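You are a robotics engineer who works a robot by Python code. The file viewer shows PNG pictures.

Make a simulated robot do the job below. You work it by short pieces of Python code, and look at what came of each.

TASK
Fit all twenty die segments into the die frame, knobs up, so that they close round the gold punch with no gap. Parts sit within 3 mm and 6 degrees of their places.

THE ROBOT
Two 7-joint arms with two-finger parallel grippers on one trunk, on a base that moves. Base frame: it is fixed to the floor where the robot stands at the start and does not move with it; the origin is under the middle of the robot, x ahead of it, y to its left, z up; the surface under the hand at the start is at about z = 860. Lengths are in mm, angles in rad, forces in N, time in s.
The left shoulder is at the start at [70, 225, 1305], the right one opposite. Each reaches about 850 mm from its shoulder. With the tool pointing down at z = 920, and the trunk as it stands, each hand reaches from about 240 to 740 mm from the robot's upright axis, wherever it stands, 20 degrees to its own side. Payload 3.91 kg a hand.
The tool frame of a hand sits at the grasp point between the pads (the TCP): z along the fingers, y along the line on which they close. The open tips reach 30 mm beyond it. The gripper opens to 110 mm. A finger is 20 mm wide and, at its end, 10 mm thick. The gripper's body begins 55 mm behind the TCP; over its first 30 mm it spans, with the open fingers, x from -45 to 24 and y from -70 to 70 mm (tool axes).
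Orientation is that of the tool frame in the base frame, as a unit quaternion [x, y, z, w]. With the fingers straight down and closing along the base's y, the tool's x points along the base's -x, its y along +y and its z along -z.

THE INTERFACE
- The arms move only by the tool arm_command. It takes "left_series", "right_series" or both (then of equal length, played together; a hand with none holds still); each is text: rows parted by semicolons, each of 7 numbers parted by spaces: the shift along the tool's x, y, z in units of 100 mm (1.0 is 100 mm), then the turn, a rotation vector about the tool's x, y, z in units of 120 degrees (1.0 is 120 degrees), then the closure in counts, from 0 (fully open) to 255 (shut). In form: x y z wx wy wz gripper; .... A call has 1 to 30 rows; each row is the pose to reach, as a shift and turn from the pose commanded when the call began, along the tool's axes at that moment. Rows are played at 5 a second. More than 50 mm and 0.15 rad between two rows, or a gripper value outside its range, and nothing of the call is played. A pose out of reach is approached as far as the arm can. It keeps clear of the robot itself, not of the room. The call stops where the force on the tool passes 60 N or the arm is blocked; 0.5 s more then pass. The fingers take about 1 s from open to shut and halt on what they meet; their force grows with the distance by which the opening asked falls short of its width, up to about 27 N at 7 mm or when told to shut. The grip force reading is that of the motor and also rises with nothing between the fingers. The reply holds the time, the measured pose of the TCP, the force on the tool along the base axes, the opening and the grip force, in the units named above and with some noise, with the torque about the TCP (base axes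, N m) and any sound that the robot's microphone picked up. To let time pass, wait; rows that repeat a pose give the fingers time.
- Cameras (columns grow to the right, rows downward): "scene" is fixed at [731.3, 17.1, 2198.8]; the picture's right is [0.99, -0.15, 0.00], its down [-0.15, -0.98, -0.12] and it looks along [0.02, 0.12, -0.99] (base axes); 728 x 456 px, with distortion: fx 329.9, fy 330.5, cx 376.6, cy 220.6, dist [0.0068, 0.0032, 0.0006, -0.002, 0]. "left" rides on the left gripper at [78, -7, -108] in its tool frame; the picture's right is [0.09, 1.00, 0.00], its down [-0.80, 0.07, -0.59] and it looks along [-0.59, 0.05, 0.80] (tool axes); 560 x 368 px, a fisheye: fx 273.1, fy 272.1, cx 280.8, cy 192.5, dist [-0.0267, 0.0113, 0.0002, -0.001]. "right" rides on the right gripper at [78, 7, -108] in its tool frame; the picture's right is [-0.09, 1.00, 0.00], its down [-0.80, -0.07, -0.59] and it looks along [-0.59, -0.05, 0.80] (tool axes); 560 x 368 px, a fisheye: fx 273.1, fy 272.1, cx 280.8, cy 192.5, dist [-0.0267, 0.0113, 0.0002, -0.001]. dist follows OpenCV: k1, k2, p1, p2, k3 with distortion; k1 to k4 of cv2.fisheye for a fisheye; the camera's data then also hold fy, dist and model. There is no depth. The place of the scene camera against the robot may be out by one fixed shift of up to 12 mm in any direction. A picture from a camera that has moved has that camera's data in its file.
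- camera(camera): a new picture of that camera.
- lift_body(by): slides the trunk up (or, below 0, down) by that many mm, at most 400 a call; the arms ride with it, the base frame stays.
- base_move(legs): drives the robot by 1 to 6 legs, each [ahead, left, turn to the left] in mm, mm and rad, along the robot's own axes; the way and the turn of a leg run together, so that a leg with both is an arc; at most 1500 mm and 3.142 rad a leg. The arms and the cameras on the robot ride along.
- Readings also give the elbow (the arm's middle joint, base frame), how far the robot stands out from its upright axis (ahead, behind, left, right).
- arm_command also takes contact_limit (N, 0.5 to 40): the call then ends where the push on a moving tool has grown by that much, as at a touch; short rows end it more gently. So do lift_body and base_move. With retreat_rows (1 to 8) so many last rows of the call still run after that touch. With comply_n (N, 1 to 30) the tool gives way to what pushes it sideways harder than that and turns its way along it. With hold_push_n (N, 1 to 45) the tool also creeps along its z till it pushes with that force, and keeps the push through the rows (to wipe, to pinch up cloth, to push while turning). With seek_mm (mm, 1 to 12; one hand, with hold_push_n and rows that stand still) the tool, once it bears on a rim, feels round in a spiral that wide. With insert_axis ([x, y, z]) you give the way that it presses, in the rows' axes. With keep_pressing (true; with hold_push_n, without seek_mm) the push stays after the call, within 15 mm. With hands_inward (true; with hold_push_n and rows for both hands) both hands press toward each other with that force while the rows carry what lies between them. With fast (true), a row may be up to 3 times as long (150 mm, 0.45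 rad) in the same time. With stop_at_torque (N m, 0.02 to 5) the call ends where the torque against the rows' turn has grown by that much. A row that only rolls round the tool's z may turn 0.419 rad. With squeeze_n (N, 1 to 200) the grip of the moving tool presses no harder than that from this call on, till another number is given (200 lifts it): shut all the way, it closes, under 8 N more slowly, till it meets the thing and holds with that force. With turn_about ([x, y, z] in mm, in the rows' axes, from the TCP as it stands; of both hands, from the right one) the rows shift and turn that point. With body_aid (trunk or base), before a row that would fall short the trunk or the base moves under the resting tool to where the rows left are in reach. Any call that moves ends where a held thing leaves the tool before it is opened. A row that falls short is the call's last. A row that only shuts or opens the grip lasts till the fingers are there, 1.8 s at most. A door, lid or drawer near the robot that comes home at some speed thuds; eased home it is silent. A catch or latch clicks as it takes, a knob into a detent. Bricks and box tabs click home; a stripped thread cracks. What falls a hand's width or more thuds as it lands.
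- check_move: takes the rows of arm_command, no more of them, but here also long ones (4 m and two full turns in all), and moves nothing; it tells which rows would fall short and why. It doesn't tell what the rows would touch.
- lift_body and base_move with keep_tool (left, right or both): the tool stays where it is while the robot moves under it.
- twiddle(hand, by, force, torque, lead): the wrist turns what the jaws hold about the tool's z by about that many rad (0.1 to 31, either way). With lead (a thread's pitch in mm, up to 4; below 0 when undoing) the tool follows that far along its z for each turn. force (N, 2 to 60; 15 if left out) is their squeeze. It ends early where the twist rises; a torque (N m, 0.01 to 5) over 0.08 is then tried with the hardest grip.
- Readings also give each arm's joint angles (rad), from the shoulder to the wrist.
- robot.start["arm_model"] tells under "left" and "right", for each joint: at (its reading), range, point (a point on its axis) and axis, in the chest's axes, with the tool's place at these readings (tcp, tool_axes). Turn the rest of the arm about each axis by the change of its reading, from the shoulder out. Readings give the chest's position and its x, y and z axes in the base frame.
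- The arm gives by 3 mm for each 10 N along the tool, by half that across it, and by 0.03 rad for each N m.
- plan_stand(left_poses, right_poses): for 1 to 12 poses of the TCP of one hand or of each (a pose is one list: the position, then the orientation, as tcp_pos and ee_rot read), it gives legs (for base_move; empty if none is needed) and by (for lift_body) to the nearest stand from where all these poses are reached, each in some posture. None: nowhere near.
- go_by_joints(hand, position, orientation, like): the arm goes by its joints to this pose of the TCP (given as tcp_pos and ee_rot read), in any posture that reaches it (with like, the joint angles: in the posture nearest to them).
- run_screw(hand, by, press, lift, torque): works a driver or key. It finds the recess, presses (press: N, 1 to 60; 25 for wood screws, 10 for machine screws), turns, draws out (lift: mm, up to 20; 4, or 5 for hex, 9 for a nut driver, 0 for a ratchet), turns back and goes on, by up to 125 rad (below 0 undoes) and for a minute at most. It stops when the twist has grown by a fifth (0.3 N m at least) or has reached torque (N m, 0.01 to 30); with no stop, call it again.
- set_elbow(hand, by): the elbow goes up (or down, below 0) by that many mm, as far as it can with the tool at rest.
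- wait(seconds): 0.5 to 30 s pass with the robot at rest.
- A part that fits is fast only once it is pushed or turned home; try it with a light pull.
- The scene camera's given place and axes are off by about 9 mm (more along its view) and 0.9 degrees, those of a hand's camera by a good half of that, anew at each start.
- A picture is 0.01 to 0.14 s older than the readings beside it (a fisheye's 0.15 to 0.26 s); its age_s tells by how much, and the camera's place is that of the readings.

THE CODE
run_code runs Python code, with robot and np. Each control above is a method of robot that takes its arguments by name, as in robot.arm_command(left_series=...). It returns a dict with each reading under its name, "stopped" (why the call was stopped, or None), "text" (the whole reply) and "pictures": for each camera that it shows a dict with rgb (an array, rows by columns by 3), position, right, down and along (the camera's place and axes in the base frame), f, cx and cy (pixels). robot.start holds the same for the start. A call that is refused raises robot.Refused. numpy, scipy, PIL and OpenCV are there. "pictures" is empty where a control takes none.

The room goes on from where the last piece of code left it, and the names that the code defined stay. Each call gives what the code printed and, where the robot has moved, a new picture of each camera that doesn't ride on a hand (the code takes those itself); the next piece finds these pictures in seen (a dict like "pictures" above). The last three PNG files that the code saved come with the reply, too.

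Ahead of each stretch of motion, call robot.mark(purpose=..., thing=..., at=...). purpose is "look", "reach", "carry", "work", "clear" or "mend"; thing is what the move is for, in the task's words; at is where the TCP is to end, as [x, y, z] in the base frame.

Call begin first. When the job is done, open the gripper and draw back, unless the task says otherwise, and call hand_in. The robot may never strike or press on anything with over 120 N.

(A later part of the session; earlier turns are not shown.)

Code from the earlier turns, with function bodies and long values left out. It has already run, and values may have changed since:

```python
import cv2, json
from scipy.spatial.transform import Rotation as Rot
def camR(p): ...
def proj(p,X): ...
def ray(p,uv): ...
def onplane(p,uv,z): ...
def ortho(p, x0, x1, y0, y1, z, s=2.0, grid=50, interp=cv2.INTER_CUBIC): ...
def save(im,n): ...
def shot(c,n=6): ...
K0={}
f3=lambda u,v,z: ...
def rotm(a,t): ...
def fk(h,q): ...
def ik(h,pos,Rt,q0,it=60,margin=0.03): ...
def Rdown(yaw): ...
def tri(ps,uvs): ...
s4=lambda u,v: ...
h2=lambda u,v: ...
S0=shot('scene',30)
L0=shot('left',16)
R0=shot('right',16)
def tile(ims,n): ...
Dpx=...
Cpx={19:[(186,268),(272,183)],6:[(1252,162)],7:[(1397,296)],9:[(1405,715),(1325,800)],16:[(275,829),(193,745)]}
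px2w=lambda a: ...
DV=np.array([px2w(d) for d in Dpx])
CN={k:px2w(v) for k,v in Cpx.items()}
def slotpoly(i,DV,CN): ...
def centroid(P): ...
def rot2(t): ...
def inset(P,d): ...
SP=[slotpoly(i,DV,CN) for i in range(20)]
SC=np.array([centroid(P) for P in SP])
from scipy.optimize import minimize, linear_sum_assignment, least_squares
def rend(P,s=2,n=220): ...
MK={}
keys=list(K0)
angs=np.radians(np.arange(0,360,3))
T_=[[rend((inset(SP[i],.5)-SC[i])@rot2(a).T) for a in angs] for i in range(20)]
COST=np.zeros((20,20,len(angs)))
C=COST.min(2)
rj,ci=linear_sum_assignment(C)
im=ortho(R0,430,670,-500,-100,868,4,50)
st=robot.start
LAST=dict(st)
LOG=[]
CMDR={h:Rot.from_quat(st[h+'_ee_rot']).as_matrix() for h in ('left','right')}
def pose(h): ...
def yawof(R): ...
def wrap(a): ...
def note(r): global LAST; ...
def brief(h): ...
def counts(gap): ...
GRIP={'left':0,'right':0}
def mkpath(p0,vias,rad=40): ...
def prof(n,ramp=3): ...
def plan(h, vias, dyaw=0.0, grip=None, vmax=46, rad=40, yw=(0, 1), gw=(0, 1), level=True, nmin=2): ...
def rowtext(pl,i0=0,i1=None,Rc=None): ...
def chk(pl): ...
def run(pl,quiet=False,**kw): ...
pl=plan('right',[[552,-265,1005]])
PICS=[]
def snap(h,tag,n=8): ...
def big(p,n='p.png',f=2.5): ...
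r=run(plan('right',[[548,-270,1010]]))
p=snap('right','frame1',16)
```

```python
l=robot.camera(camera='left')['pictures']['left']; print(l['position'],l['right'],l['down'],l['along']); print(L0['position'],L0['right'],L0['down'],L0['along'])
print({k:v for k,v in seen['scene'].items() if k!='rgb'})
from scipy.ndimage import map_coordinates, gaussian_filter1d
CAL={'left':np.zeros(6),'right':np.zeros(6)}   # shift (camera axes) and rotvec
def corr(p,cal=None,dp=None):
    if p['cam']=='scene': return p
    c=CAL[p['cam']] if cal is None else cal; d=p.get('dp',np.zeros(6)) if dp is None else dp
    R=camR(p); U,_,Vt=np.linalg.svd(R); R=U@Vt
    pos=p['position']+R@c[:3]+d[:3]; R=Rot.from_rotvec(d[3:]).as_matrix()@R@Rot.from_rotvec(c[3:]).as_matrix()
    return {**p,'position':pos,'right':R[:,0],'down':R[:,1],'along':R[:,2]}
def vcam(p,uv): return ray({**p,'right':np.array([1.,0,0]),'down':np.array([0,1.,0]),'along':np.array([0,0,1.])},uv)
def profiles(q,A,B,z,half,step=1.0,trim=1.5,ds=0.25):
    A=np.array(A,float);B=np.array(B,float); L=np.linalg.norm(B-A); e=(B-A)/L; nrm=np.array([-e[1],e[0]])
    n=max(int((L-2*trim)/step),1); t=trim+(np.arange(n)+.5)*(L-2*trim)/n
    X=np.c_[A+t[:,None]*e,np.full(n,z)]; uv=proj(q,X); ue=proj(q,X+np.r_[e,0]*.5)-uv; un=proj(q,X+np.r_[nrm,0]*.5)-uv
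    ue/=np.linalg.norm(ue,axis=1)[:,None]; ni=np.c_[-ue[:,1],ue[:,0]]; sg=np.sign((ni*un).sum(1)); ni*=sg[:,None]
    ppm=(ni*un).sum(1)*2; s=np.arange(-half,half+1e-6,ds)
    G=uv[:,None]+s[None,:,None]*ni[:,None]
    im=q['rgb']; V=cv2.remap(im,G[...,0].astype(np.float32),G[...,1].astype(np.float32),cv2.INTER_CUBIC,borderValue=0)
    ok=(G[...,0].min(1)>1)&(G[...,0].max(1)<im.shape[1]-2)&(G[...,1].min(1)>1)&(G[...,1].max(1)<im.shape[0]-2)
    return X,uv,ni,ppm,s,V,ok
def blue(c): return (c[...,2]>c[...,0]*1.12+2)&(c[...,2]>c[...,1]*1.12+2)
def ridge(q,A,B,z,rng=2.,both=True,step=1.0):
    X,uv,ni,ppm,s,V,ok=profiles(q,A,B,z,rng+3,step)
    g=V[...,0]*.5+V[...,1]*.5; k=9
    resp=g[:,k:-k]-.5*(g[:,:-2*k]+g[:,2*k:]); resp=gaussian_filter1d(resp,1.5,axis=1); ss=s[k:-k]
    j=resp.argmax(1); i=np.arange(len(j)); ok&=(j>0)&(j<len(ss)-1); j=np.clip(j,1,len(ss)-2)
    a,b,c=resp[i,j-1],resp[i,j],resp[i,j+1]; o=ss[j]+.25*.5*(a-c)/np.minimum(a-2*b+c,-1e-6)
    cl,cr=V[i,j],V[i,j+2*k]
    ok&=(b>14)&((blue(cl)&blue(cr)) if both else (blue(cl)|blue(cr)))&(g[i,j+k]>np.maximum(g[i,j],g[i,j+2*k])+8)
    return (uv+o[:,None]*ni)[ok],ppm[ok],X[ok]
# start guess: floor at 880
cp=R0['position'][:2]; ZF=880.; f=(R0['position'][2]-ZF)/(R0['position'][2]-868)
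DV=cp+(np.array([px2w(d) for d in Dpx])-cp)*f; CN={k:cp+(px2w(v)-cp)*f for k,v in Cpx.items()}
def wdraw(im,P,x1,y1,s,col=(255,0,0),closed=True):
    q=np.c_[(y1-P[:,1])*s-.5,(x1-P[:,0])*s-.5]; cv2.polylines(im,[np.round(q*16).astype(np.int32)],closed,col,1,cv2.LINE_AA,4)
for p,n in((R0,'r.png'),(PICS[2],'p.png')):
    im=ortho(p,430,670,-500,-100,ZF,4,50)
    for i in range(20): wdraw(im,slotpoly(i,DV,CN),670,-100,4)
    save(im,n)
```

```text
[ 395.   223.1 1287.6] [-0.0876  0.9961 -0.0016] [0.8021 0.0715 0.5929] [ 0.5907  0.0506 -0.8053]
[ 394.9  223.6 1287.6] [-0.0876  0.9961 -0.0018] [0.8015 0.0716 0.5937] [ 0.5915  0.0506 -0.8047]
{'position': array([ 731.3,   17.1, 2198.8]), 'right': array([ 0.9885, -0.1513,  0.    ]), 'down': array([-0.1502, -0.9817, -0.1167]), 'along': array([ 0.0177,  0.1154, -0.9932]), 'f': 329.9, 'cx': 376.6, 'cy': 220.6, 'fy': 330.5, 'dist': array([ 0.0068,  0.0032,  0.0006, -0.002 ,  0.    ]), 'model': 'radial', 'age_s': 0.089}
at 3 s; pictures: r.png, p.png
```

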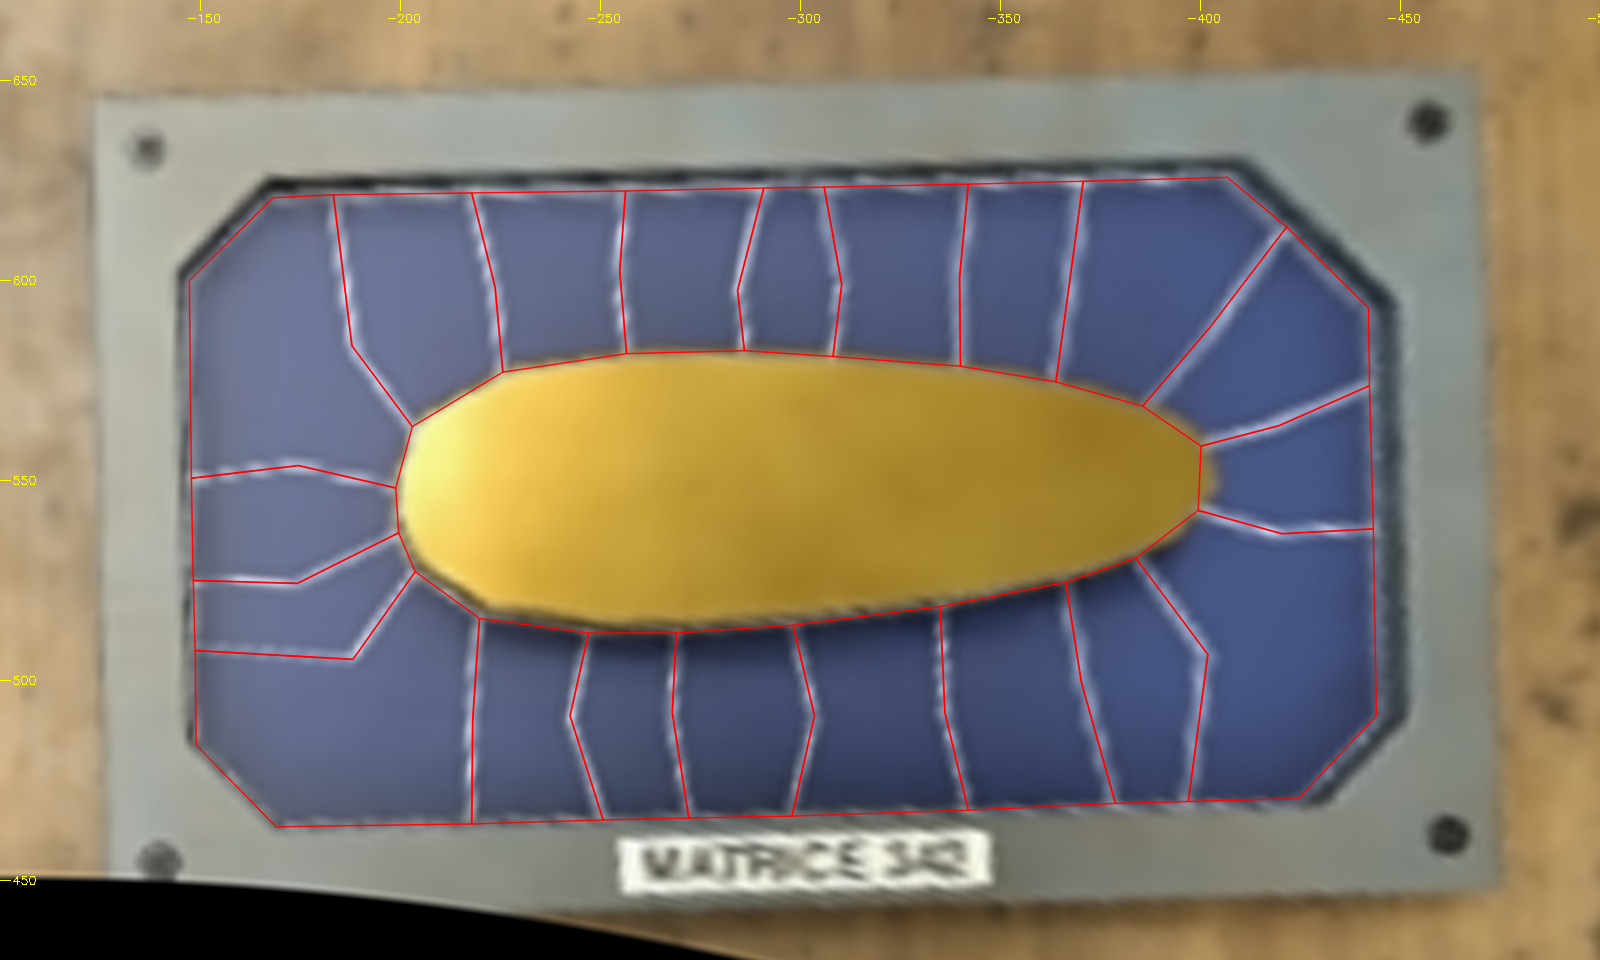

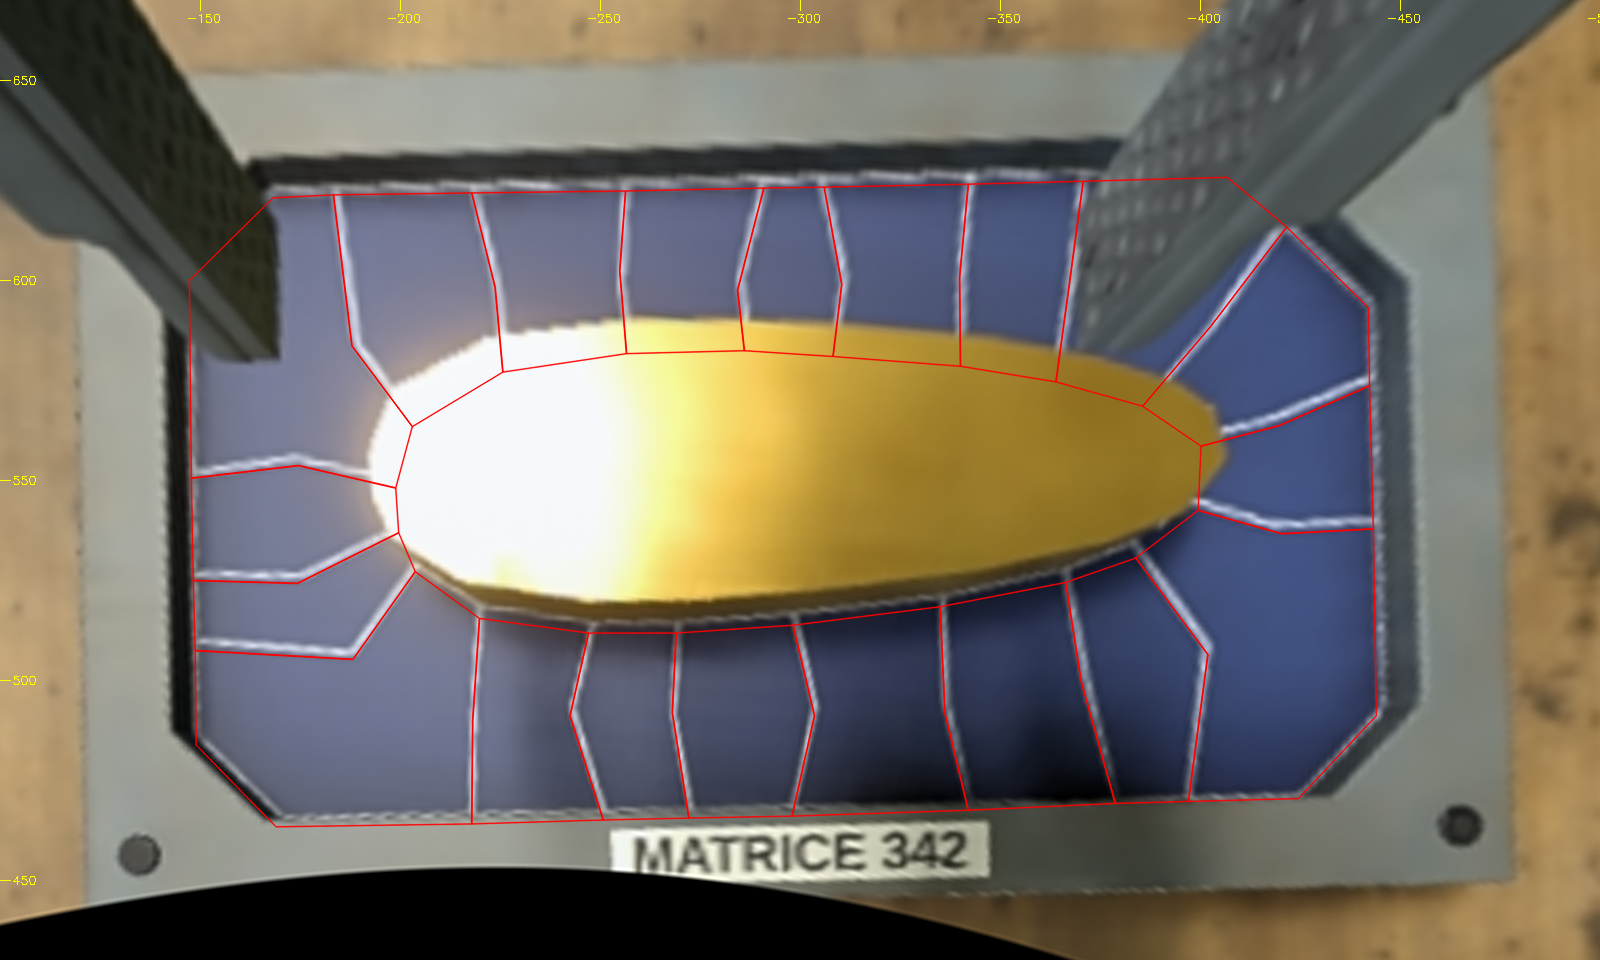

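```python
def nomcam(h):
    s=1 if h=='right' else -1
    a=np.radians(5)*s; pit=np.arctan2(0.5935,0.8048)
    Rz=rotm([0,0,1],a); R=Rz@np.array([[0,1,0],[-np.cos(pit),0,-np.sin(pit)],[-np.sin(pit),0,np.cos(pit)]]).T
    return np.array([78.,7*s,-108.]),R
print(nomcam('right')[1].T,nomcam('left')[1].T)
def toolcam(p,cal=None):
    t,R=nomcam(p['cam']); q={**p,'position':t,'right':R[:,0],'down':R[:,1],'along':R[:,2]}
    return corr(q,cal,np.zeros(6))
def zoom(p,u,v,w,h,f,lines=(),q=None,gain=1):
    M=np.float32([[f,0,-(u-w/2)*f],[0,f,-(v-h/2)*f]]); im=cv2.warpAffine(p['rgb']*gain,M,(int(w*f),int(h*f)),flags=cv2.INTER_CUBIC)
    im=np.ascontiguousarray(np.clip(im,0,255).astype(np.uint8))
    for L,col in lines:
        L=np.array(L,float); Ld=np.vstack([np.linspace(a,b,8) for a,b in zip(L[:-1],L[1:])])
        uv=(proj(q,Ld)-[u-w/2,v-h/2])*f; cv2.polylines(im,[np.round(uv*16).astype(np.int32)],False,col,1,cv2.LINE_AA,4)
    return im
def fingerlines(g):
    out=[]
    for s in(-1,1):
        a,b=s*g/2,s*(g/2+10)
        out+=[([[10,a,30],[10,b,30],[-10,b,30],[-10,a,30],[10,a,30]],(255,0,0)),([[10,a,30],[10,a,0]],(255,0,0)),([[10,b,30],[10,b,0]],(255,0,0)),([[-10,a,30],[-10,a,0]],(255,0,0))]
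    return out
ims=[]
for p in (R0,PICS[2],L0):
    q=toolcam(p)
    for s in(-1,1):
        u,v=proj(q,[5,s*60,20]); ims.append(zoom(p,u,v,70,60,8,fingerlines(110),q,1.4))
save(tile(ims,2),'p.png')
```

```text
[[-0.08715574  0.9961947   0.        ]
 [-0.80175943 -0.07014486 -0.59351624]
 [-0.59125773 -0.05172835  0.80482202]] [[ 0.08715574  0.9961947   0.        ]
 [-0.80175943  0.07014486 -0.59351624]
 [-0.59125773  0.05172835  0.80482202]]
at 3 s; pictures: p.png
```

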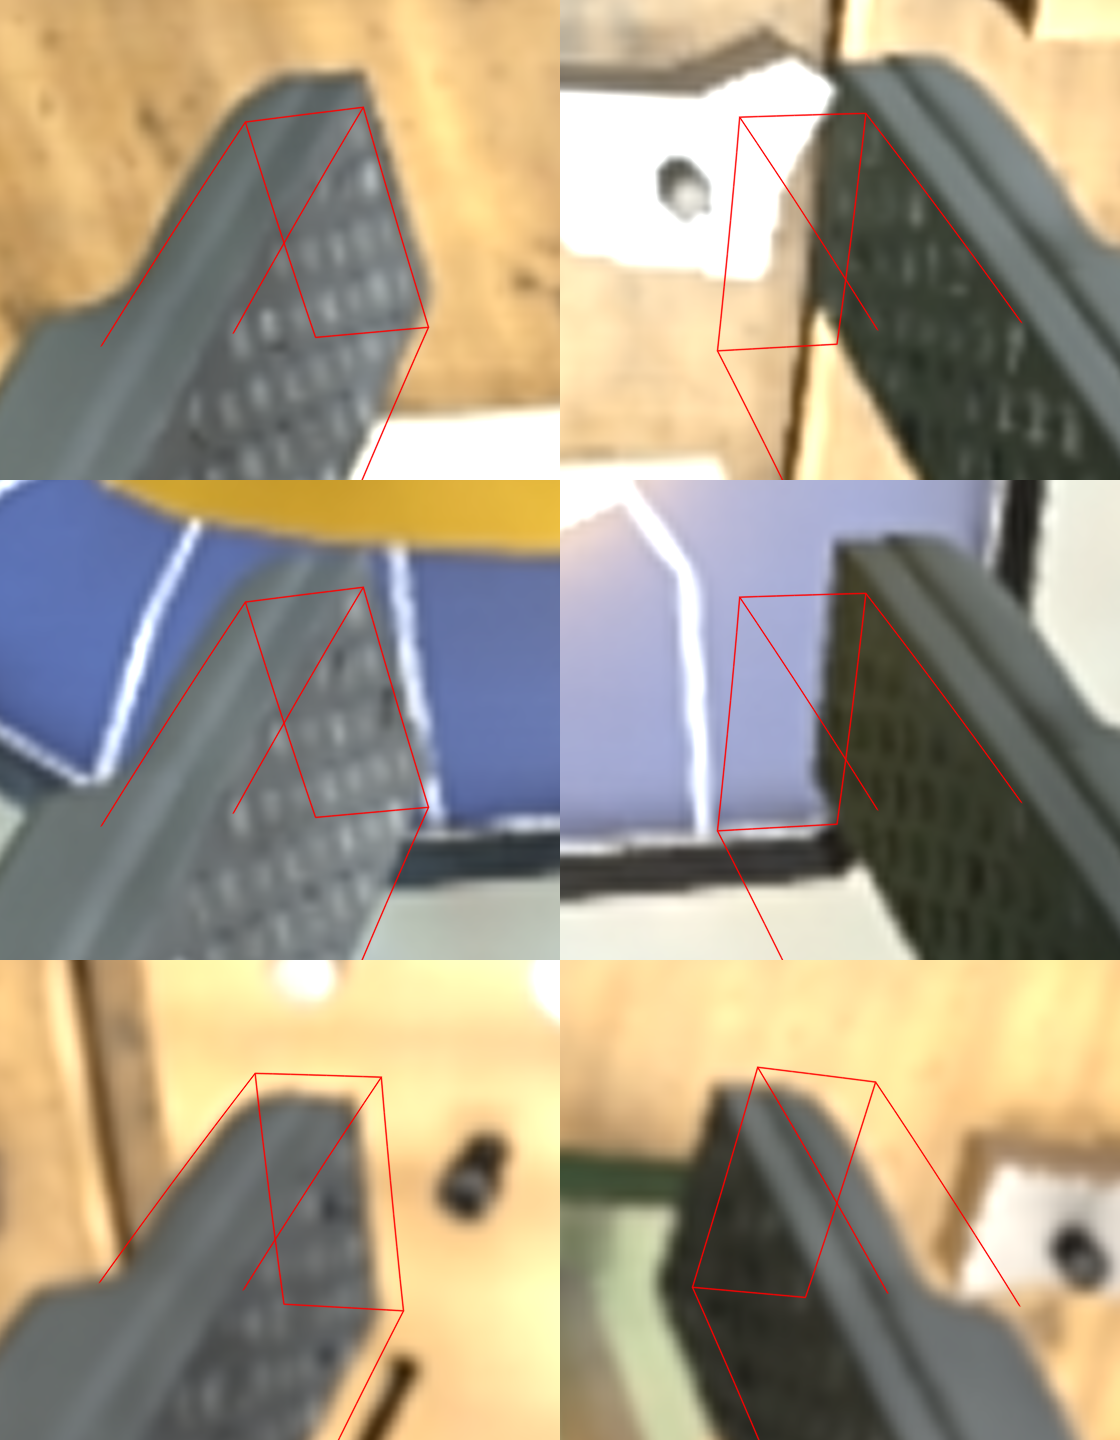

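```python
FOBS={'left':[],'right':[]}
for h,p,vals in(('right',R0,{-1:[(363,70),(432,295)],1:[(276,60),(255,305)]}),('left',L0,{-1:[(357,140),(378,360)],1:[(157,125),(100,323)]})):
    q=toolcam(p,np.zeros(6))
    for s in(-1,1):
        u,v=proj(q,[5,s*60,20])
        for (a,b),x in zip(vals[s],(10,-10)): FOBS[h].append((np.array([x,s*55.,30]),np.array([u-35+a/8,v-30+b/8])))
def edge(q,A,B,z,chan,sign,rng=2.,thr=8,step=1.0,trim=1.5):
    # step edge: chan(V) rises (sign=+1) along the left normal of A->B; sign=0 any
    X,uv,ni,ppm,s,V,ok=profiles(q,A,B,z,rng+1,step,trim)
    g=chan(V); d=gaussian_filter1d(g,2,axis=1,order=1)*4; d=(d*sign if sign else np.abs(d))[:,4:-4]; ss=s[4:-4]
    j=d.argmax(1); i=np.arange(len(j)); ok&=(j>0)&(j<len(ss)-1); j=np.clip(j,1,len(ss)-2)
    a,b,c=d[i,j-1],d[i,j],d[i,j+1]; o=ss[j]+.25*.5*(a-c)/np.minimum(a-2*b+c,-1e-6); ok&=b>thr
    return (uv+o[:,None]*ni)[ok],ppm[ok],X[ok]
from matplotlib.path import Path as MPath
```

```text
Traceback (most recent call last):
  File "code12", line 15, in <module>
    from matplotlib.path import Path as MPath
ModuleNotFoundError: No module named 'matplotlib'
at 3 s; pictures: none, as the robot has not moved
```

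```python
from scipy.sparse import lil_matrix
def dens(P,n=6):
    return np.vstack([np.linspace(a,b,n,endpoint=False) for a,b in zip(P,np.roll(P,-1,0))])
def fillp(m,q,P3,val=1):
    uv=proj(q,dens(np.array(P3,float))); cv2.fillPoly(m,[np.round(uv*16).astype(np.int32)],val,cv2.LINE_8,4)
def at(P,z): return np.c_[P,np.full(len(P),z)]
def prism(m,q,P,z0,z1):
    fillp(m,q,at(P,z1)); fillp(m,q,at(P,z0))
    for a,b in zip(P,np.roll(P,-1,0)): fillp(m,q,[[*a,z0],[*b,z0],[*b,z1],[*a,z1]])
def box(x0,x1,y0,y1): return np.array([[x0,y0],[x1,y0],[x1,y1],[x0,y1]],float)
def circ(c,r,n=16): a=np.arange(n)*2*np.pi/n; return np.array(c)[:2]+r*np.c_[np.cos(a),np.sin(a)]
def gripmask(p):
    q=toolcam(p); m=np.zeros(p['rgb'].shape[:2],np.uint8); g=p['gap']/2
    for s in(-1,1):
        prism(m,q,box(-10.3,10.3,s*g,s*(g+10.5)),-55,30.3); prism(m,q,box(-11,11,s*g,s*(g+17)),-55,6)
    prism(m,q,box(-45,25,-72,72),-85,-53)
    yy,xx=np.mgrid[:368,:560]; m[np.hypot(xx-280.8,yy-192.5)>300]=1; m[yy>250]=1
    return m
# frame model
FM=dict(DV=DV.copy(),th=np.radians(1.1),off=np.zeros(8),zf=874.,zw=889.,ew=0.5,zp=896.,ep=0.5)
def onorm(th): a=th+np.arange(8)*np.pi/4; return np.c_[np.cos(a),np.sin(a)]
C0=np.array([545.,-295.])
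def octa(F,e=0):
    N=onorm(F['th']); return np.array([C0+np.linalg.solve(np.array([N[k-1],N[k]]),np.array([F['off'][k-1],F['off'][k]])+e) for k in range(8)])  # vertex k: start of side k
allp=np.vstack([DV[:,2]]+list(CN.values())); FM['off']=((allp-C0)@onorm(FM['th']).T).max(0)
SIDE=np.argmax((DV[:,2]-C0)@onorm(FM['th']).T-FM['off'],1); print(SIDE)
PLACED={}
def lines(F):
    D=F['DV']; O=octa(F); W=octa(F,F['ew']); I=D[:,0]; Pn=inset(I,F['ep'])
    A=np.vstack([D[:,0],D[:,1],O,W,Pn,I]); B=np.vstack([D[:,1],D[:,2],np.roll(O,-1,0),np.roll(W,-1,0),np.roll(Pn,-1,0),np.roll(I,-1,0)])
    z=np.r_[[F['zf']]*48,[F['zw']]*8,[F['zp']]*20,[F['zf']]*20]
    return A,B,z
def occl(p,q,F,level):
    m=gripmask(p)
    for (P,z0,z1) in p.get('occ',[]):
        if z1>level+.3: prism(m,q,P,max(z0,level),z1)
    if level<F['zw']-1:
        w=np.ones_like(m); fillp(w,q,at(octa(F,F['ew']),F['zw']),0); m|=w
    if level<F['zp']-1: fillp(m,q,at(F['DV'][:,0],F['zp']))
    return m
def measure(p,rng=2.,kinds='dowp'):
    q=corr(p); F=FM; A,B,z=lines(F); obs=[]; raw=[]
    Mk={lv:cv2.dilate(occl(p,q,F,F[lv]),np.ones((5,5))) for lv in('zf','zw','zp')}
    for l in range(76):
        mid=np.r_[(A[l]+B[l])/2,z[l]]; v=(mid-q['position'])@camR(q)
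        if v[2]<np.linalg.norm(v)*.35: continue
        if l<40:
            if 'd' not in kinds: continue
            uv,ppm,X=ridge(q,A[l],B[l],z[l],rng); m=Mk['zf']; sg=.15
        elif l<48:
            if 'o' not in kinds: continue
            uv,ppm,X=ridge(q,A[l],B[l],z[l],rng,False); m=Mk['zf']; sg=.6
        elif l<56:
            if 'w' not in kinds: continue
            uv,ppm,X=edge(q,A[l],B[l],z[l],lambda V:V[...,1],-1,rng,8); m=Mk['zw']; sg=.25
        else:
            if 'p' not in kinds: continue
            uv,ppm,X=edge(q,A[l],B[l],z[l],lambda V:V[...,0],-1,rng,10); m=Mk['zp']; sg=.3
            if len(uv):
                e=(B[l]-A[l])/np.linalg.norm(B[l]-A[l]); ui=proj(q,X+np.r_[e[1],-e[0],0]*3); c=p['rgb'][np.clip(ui[:,1].round().astype(int),0,367),np.clip(ui[:,0].round().astype(int),0,559)]
                k=c[:,0]<235; uv,ppm,X=uv[k],ppm[k],X[k]
        if len(uv)==0: continue
        k=(m[uv[:,1].round().astype(int),uv[:,0].round().astype(int)]==0)&(ppm>.35); uv,ppm,X=uv[k],ppm[k],X[k]
        if len(uv)<4: continue
        e=(B[l]-A[l])/np.linalg.norm(B[l]-A[l]); nr=np.array([-e[1],e[0]]); Y=onplane(q,uv,z[l])[:,:2]; t=(Y-A[l])@e; d=(Y-A[l])@nr
        ng=int(np.clip(len(uv)//8,1 if len(uv)<8 else 2,8))
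        for ch in np.array_split(np.arange(len(uv)),ng):
            dm=np.median(d[ch]); kk=ch[np.abs(d[ch]-dm)*ppm[ch]<.7]
            if len(kk)<max(3,.6*len(ch)): continue
            Pm=np.r_[Y[kk].mean(0),z[l]]; vc=(Pm-q['position'])@camR(q); vc/=np.linalg.norm(vc)
            obs.append((l,vc,ppm[kk].mean()/sg*min(1,np.sqrt(len(kk)/10)))); raw+=list(uv[kk])
    p['obs']=(np.array([o[0] for o in obs],int),np.array([o[1] for o in obs]).reshape(-1,3),np.array([o[2] for o in obs])); p['raw']=np.array(raw)
    return len(obs)
def lres(p,q,A,B,z):
    l,vc,w=p['obs']; v=vc@camR(q).T; t=(z[l]-q['position'][2])/v[:,2]; Y=q['position'][:2]+v[:,:2]*t[:,None]
    e=B[l]-A[l]; e/=np.linalg.norm(e,axis=1)[:,None]; d=Y-A[l]
    return (e[:,0]*d[:,1]-e[:,1]*d[:,0])*w
SIG=np.r_[[.5]*3,[.0012]*3]
def packF(F): return np.r_[F['DV'].ravel(),F['th']*100,F['off'],F['zf'],F['zw'],F['ew'],F['zp'],F['ep']]
def unpackF(x): return dict(DV=x[:120].reshape(20,3,2).copy(),th=x[120]/100,off=x[121:129].copy(),zf=x[129],zw=x[130],ew=x[131],zp=x[132],ep=x[133])
CS=np.r_[[1.]*3,[.005]*3]
def bundle(ps,verbose=True,nfev=25):
    global FM
    ps=[p for p in ps if 'obs' in p and len(p['obs'][0])>3]; D0=FM['DV'].copy()
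    x0=np.r_[packF(FM),CAL['left']/CS,CAL['right']/CS,np.concatenate([p.get('dp',np.zeros(6))/SIG for p in ps])]
    def parts(x):
        F=unpackF(x); cal={'left':x[134:140]*CS,'right':x[140:146]*CS}; A,B,z=lines(F); R=[]
        for i,p in enumerate(ps):
            d=x[146+6*i:152+6*i]; R.append(np.r_[lres(p,corr(p,cal[p['cam']],d*SIG),A,B,z),d])
        N=onorm(F['th']); D=F['DV']; u=D[:,2]-D[:,0]; u0=D0[:,2]-D0[:,0]; u0=u0/np.linalg.norm(u0,axis=1)[:,None]
        g=[(((D[:,2]-C0)*N[SIDE]).sum(1)-F['off'][SIDE])/.05,(D-D0).ravel()/6,[(F['ew']-.5)/1.,(F['ep']-.5)/1.]]
        g.append((((D[:,1]-D[:,0])*u0).sum(1)-((D0[:,1]-D0[:,0])*u0).sum(1))/2)
        for h in cal:
            g.append(cal[h]/np.r_[4,4,6,.007,.007,.007]); q=toolcam(dict(L0 if h=='left' else R0),cal[h])
            g.append(np.concatenate([(proj(q,X)-uv)/.7 for X,uv in FOBS[h]]))
        R.append(np.concatenate(g)); return R
    R=parts(x0); S=lil_matrix((sum(map(len,R)),len(x0))); r0=0
    for i,r in enumerate(R):
        S[r0:r0+len(r),:146]=1
        if i<len(ps): S[r0:r0+len(r),146+6*i:152+6*i]=1
        r0+=len(r)
    x=x0.copy(); fun=lambda x:np.concatenate(parts(x)); ends=np.cumsum([0]+[len(r) for r in R])
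    isobs=np.zeros(ends[-1],bool)
    for i in range(len(ps)): isobs[ends[i]:ends[i+1]-6]=True
    for it in range(5):
        f=fun(x)
        if it in(0,2):
            J=np.zeros((len(f),len(x)))
            for k in range(146): y=x.copy(); y[k]+=1e-3; J[:,k]=(fun(y)-f)/1e-3
            for k in range(6):
                y=x.copy(); y[146+k::6]+=1e-3; df=(fun(y)-f)/1e-3
                for i in range(len(ps)): J[ends[i]:ends[i+1],146+6*i+k]=df[ends[i]:ends[i+1]]
        dx=np.zeros(len(x)); w=np.ones(len(f))
        for sub in range(4):
            if it or sub: w=np.where(isobs,1/(1+((f+J@dx)/2.5)**2),1)
            H=J.T@(J*w[:,None])+1e-6*np.eye(len(x)); dx=-np.linalg.solve(H,J.T@(w*f))
        x=x+dx
    FM=unpackF(x); CAL['left']=x[134:140]*CS; CAL['right']=x[140:146]*CS; R=parts(x); sd=np.sqrt(np.diag(np.linalg.inv(H)))
    for i,p in enumerate(ps): p['dp']=x[146+6*i:152+6*i]*SIG
    if verbose:
        print({k:np.round(v,3) for k,v in FM.items() if k!='DV'},'sd',sd[129:134].round(2))
        for h,a in(('left',134),('right',140)): print(h,CAL[h][:3].round(2),np.degrees(CAL[h][3:]).round(2),'sd',sd[a:a+3].round(2),np.degrees(sd[a+3:a+6]*.005).round(2))
        for p,r in list(zip(ps,R))[-8:]: print(p['tag'],p['cam'],len(r)-6,'mad',np.median(np.abs(r[:-6])).round(2),p['dp'][:3].round(2),np.degrees(p['dp'][3:]).round(2))
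def overlay(p,f=2.5,extra=(),win=None):
    q=corr(p); A,B,z=lines(FM); L=[([[*A[l],z[l]],[*B[l],z[l]]],(255,0,0) if l<48 else (0,255,0)) for l in range(76)]+list(extra)
    u,v,w,h=win or (280,130,560,260); return zoom(p,u,v,w,h,f,L,q)
# first: fingertips only, then the frame re-laid with that calibration
for h in CAL:
    fn=lambda c:np.r_[np.concatenate([(proj(toolcam(L0 if h=='left' else R0,c),X)-uv)/.7 for X,uv in FOBS[h]]),c/np.r_[4,4,6,.007,.007,.007]]
    s=least_squares(fn,np.zeros(6),x_scale=CS); CAL[h]=s.x; print(h,s.x.round(4),s.fun.round(1))
uv=proj(R0,at(DV.reshape(-1,2),880.)); FM['DV']=onplane(corr(R0),uv,874.)[:,:2].reshape(20,3,2)
allp=onplane(corr(R0),proj(R0,at(np.vstack([DV[:,2]]+list(CN.values())),880.)),874.)[:,:2]; FM['off']=((allp-C0)@onorm(FM['th']).T).max(0)
P1=PICS[2]
for rng,kinds in((3.5,'do'),(2,'do'),(3,'dow'),(1.5,'dow')):
    print([measure(p,rng,kinds) for p in(R0,P1)]); bundle([R0,P1])
save(overlay(P1,3),'p.png')
```

```text
[0 0 0 0 0 0 0 7 6 6 4 4 4 4 4 4 4 2 2 2]
left [ 2.2295e+00 -1.0448e+00 -1.8918e+00 -2.2000e-03  1.1000e-03  3.3000e-03] [-0.1 -1.   0.5  0.7  0.3 -1.6 -0.7  1.9  0.6 -0.3 -0.3 -0.3  0.2  0.5]
right [-3.3387e+00  1.5454e+00  1.0607e+01 -2.1000e-03 -3.5000e-03  6.1000e-03] [ 0.  -1.2  0.3  0.9  0.2 -0.2 -0.7  0.7 -0.8  0.4  1.8 -0.3 -0.5  0.9]
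[102, 102]
{'th': np.float64(0.015), 'off': array([ 86.742, 146.709, 142.684, 135.319,  70.169, 142.752, 152.842,
       144.717]), 'zf': np.float64(872.811), 'zw': np.float64(889.0), 'ew': np.float64(0.5), 'zp': np.float64(896.0), 'ep': np.float64(0.5)} sd [   1.18 1000.      1.   1000.      1.  ]
left [ 2.23 -1.04 -1.89] [-0.13  0.06  0.19] sd [1.2  1.08 0.67] [0.38 0.38 0.2 ]
right [-3.49  1.21 10.3 ] [-0.25 -0.14  0.34] sd [0.53 0.46 0.57] [0.15 0.17 0.15]
start right 102 mad 0.2 [ 0.23 -0.28 -0.12] [-0.02 -0.04  0.02]
frame1 right 102 mad 0.15 [-0.62  0.39  0.12] [ 0.02  0.05 -0.02]
[110, 100]
{'th': np.float64(0.015), 'off': array([ 87.557, 146.673, 142.75 , 135.033,  70.149, 142.44 , 153.126,
       145.389]), 'zf': np.float64(872.368), 'zw': np.float64(889.0), 'ew': np.float64(0.5), 'zp': np.float64(896.0), 'ep': np.float64(0.5)} sd [   1.18 1000.      1.   1000.      1.  ]
left [ 2.23 -1.04 -1.89] [-0.13  0.06  0.19] sd [1.2  1.08 0.67] [0.38 0.38 0.2 ]
right [-3.53  1.   10.41] [-0.33 -0.13  0.33] sd [0.53 0.46 0.57] [0.15 0.17 0.15]
start right 110 mad 0.18 [ 0.2  -0.25 -0.02] [-0.02 -0.04  0.03]
frame1 right 100 mad 0.12 [-0.39  0.31  0.02] [ 0.03  0.04 -0.02]
[150, 130]
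{'th': np.float64(0.016), 'off': array([ 87.89 , 147.938, 143.116, 134.791,  67.239, 141.962, 152.902,
       145.164]), 'zf': np.float64(872.108), 'zw': np.float64(881.43), 'ew': np.float64(1.806), 'zp': np.float64(896.0), 'ep': np.float64(0.5)} sd [1.17e+00 1.18e+00 2.30e-01 1.00e+03 1.00e+00]
left [ 2.23 -1.04 -1.89] [-0.13  0.06  0.19] sd [1.2  1.08 0.67] [0.38 0.38 0.2 ]
right [-3.74  1.15 10.45] [-0.27 -0.06  0.34] sd [0.46 0.4  0.56] [0.13 0.15 0.15]
start right 150 mad 0.18 [ 0.24 -0.28 -0.  ] [-0.04 -0.06  0.02]
frame1 right 130 mad 0.2 [-0.4   0.24  0.  ] [ 0.04  0.06 -0.01]
[159, 139]
{'th': np.float64(0.016), 'off': array([ 87.922, 147.958, 143.012, 134.453,  66.731, 141.589, 152.765,
       145.147]), 'zf': np.float64(872.253), 'zw': np.float64(881.311), 'ew': np.float64(2.022), 'zp': np.float64(896.0), 'ep': np.float64(0.5)} sd [1.16e+00 1.16e+00 2.30e-01 1.00e+03 1.00e+00]
left [ 2.23 -1.04 -1.89] [-0.13  0.06  0.19] sd [1.2  1.08 0.67] [0.38 0.38 0.2 ]
right [-3.77  1.05 10.48] [-0.31 -0.05  0.35] sd [0.45 0.38 0.56] [0.12 0.15 0.15]
start right 159 mad 0.19 [ 0.18 -0.3   0.03] [-0.05 -0.06  0.01]
frame1 right 139 mad 0.18 [-0.27  0.27 -0.03] [ 0.05  0.06 -0.01]
at 3 s; pictures: p.png
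```

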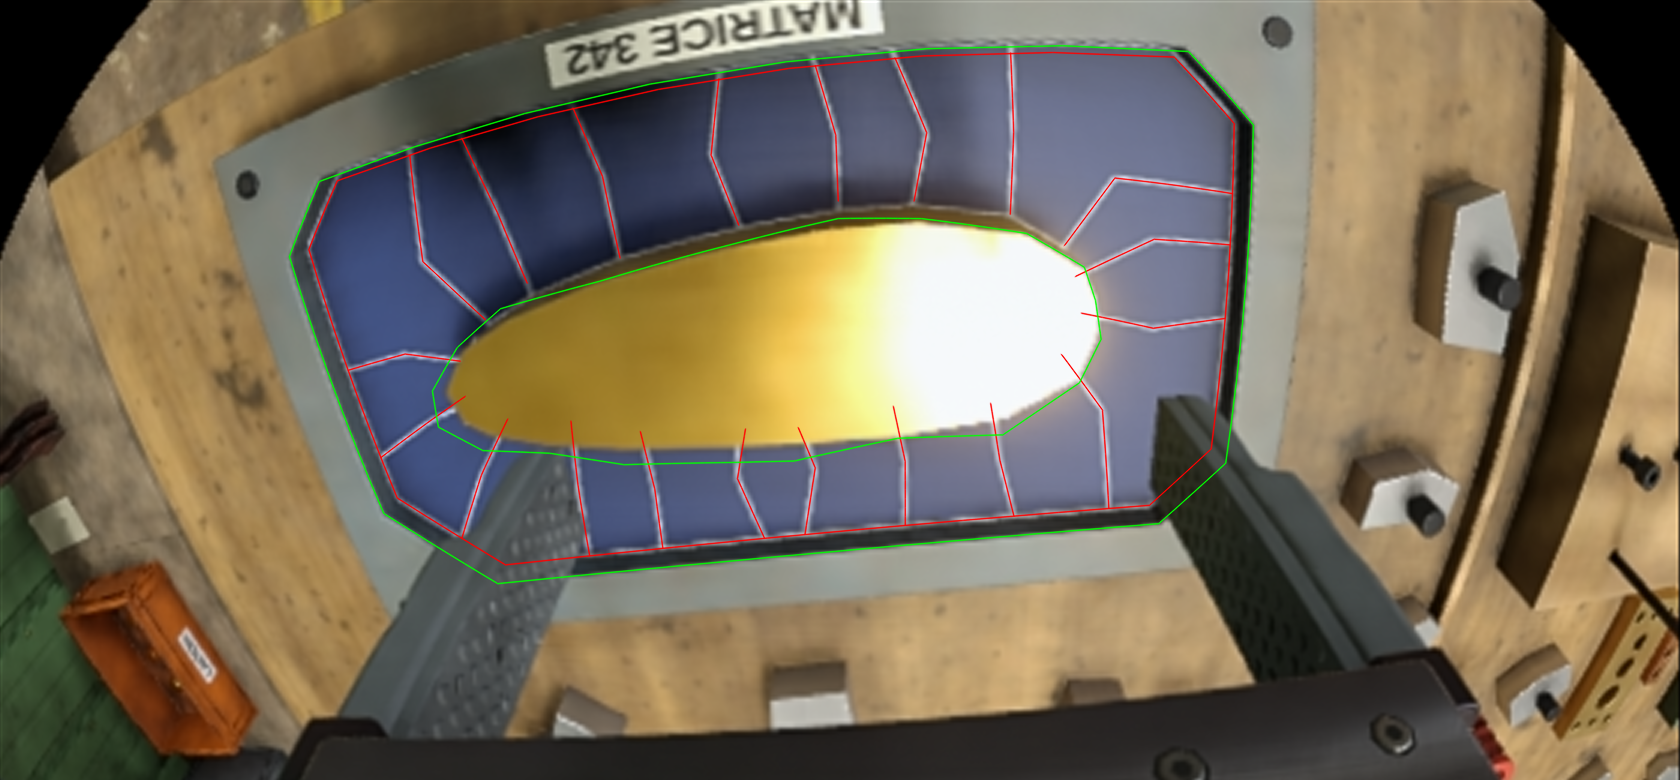

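```python
ims=[zoom(P1,390,35,110,70,7),zoom(P1,130,100,110,70,7),zoom(P1,280,175,110,70,7),zoom(P1,200,70,110,70,7),zoom(P1,490,90,110,70,7),zoom(P1,470,165,110,70,7)]
save(tile(ims,2),'p.png')
```

```text
at 3 s; pictures: p.png
```

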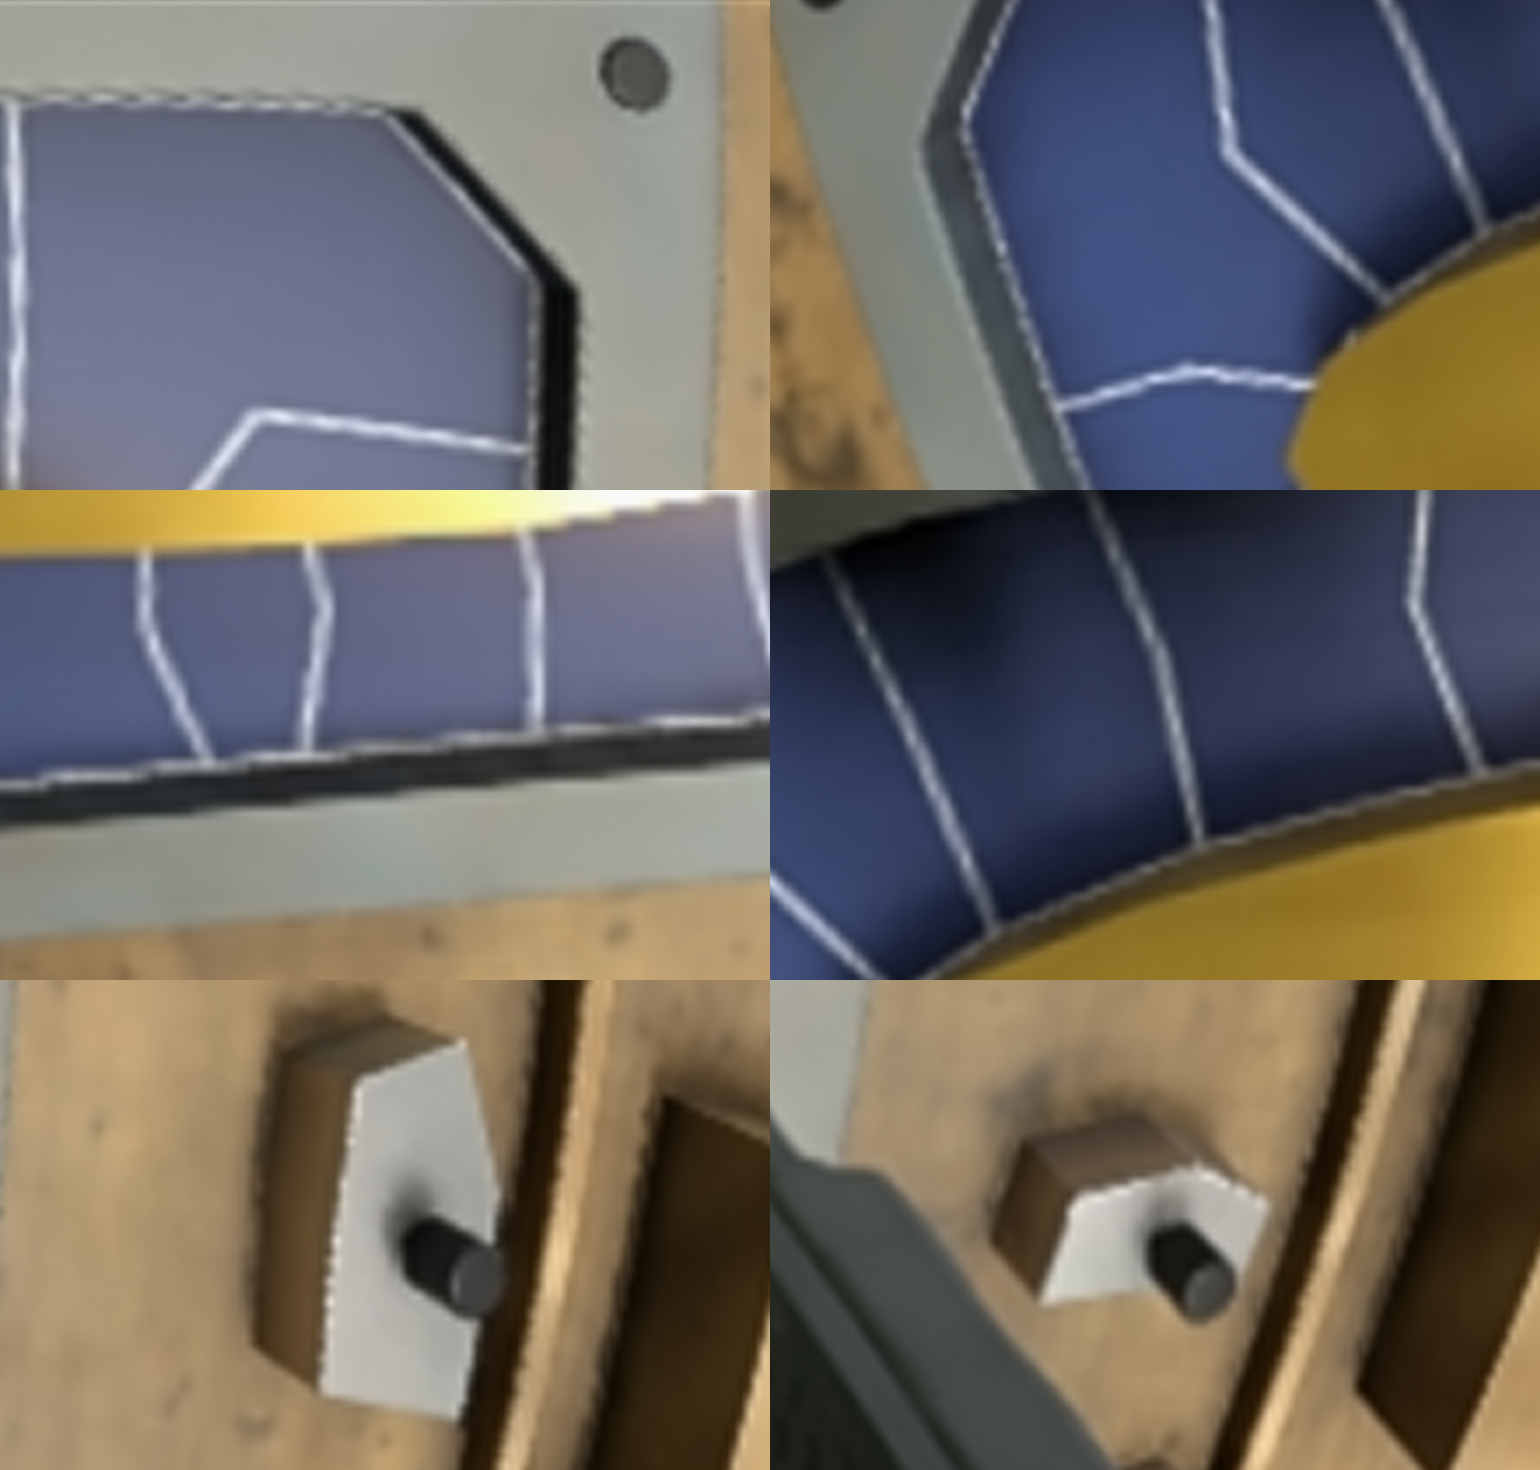

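```python
import inspect
_ridge=ridge
def wallvis(q,X,F):
    a=proj(q,X); b=proj(q,X+[0,0,F['zw']-F['zf']]); return a,b
src_measure=measure
def measure(p,rng=2.,kinds='dowp'):
    n=src_measure(p,rng,kinds); l,vc,w=p['obs']; q=corr(p); F=FM; N=onorm(F['th'])
    d=F['off']-(q['position'][:2]-C0)@N.T; slope=d/(q['position'][2]-F['zf'])
    keep=np.ones(len(l),bool)
    for k in range(8):
        if slope[k]<.22: keep&=l!=40+k
        if -.12<slope[k]<.2: keep&=l!=48+k
    p['obs']=(l[keep],vc[keep],w[keep]); return int(keep.sum())
FM['off'][4]=69.; FM['off'][3]=135.5; FM['off'][5]=143; FM['ew']=.5; FM['zw']=884.; FM['zp']=890.; FM['ep']=0.
for rng,kinds in((2,'do'),(3,'dow'),(3.5,'dowp'),(2,'dowp'),(1.5,'dowp')):
    print([measure(p,rng,kinds) for p in(R0,P1)]); bundle([R0,P1],verbose=rng==1.5)
save(overlay(P1,4,win=(270,110,380,200)),'p.png')
save(overlay(R0,6,win=(215,70,230,140)),'r.png')
```

```text
[110, 101]
[134, 133]
[169, 154]
[178, 157]
[178, 160]
{'th': np.float64(0.015), 'off': array([ 89.113, 148.872, 142.731, 133.854,  66.672, 141.507, 153.289,
       146.317]), 'zf': np.float64(872.125), 'zw': np.float64(882.536), 'ew': np.float64(1.189), 'zp': np.float64(896.534), 'ep': np.float64(1.756)} sd [1.15 1.22 0.3  1.29 0.55]
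left [ 2.23 -1.04 -1.89] [-0.13  0.06  0.19] sd [1.2  1.08 0.67] [0.38 0.38 0.2 ]
right [-3.48  0.44 10.47] [-0.55 -0.14  0.35] sd [0.48 0.39 0.56] [0.13 0.15 0.15]
start right 178 mad 0.24 [ 0.12 -0.19 -0.02] [-0.04 -0.02  0.03]
frame1 right 160 mad 0.18 [-0.11  0.17  0.02] [ 0.03  0.01 -0.03]
at 3 s; pictures: p.png, r.png
```

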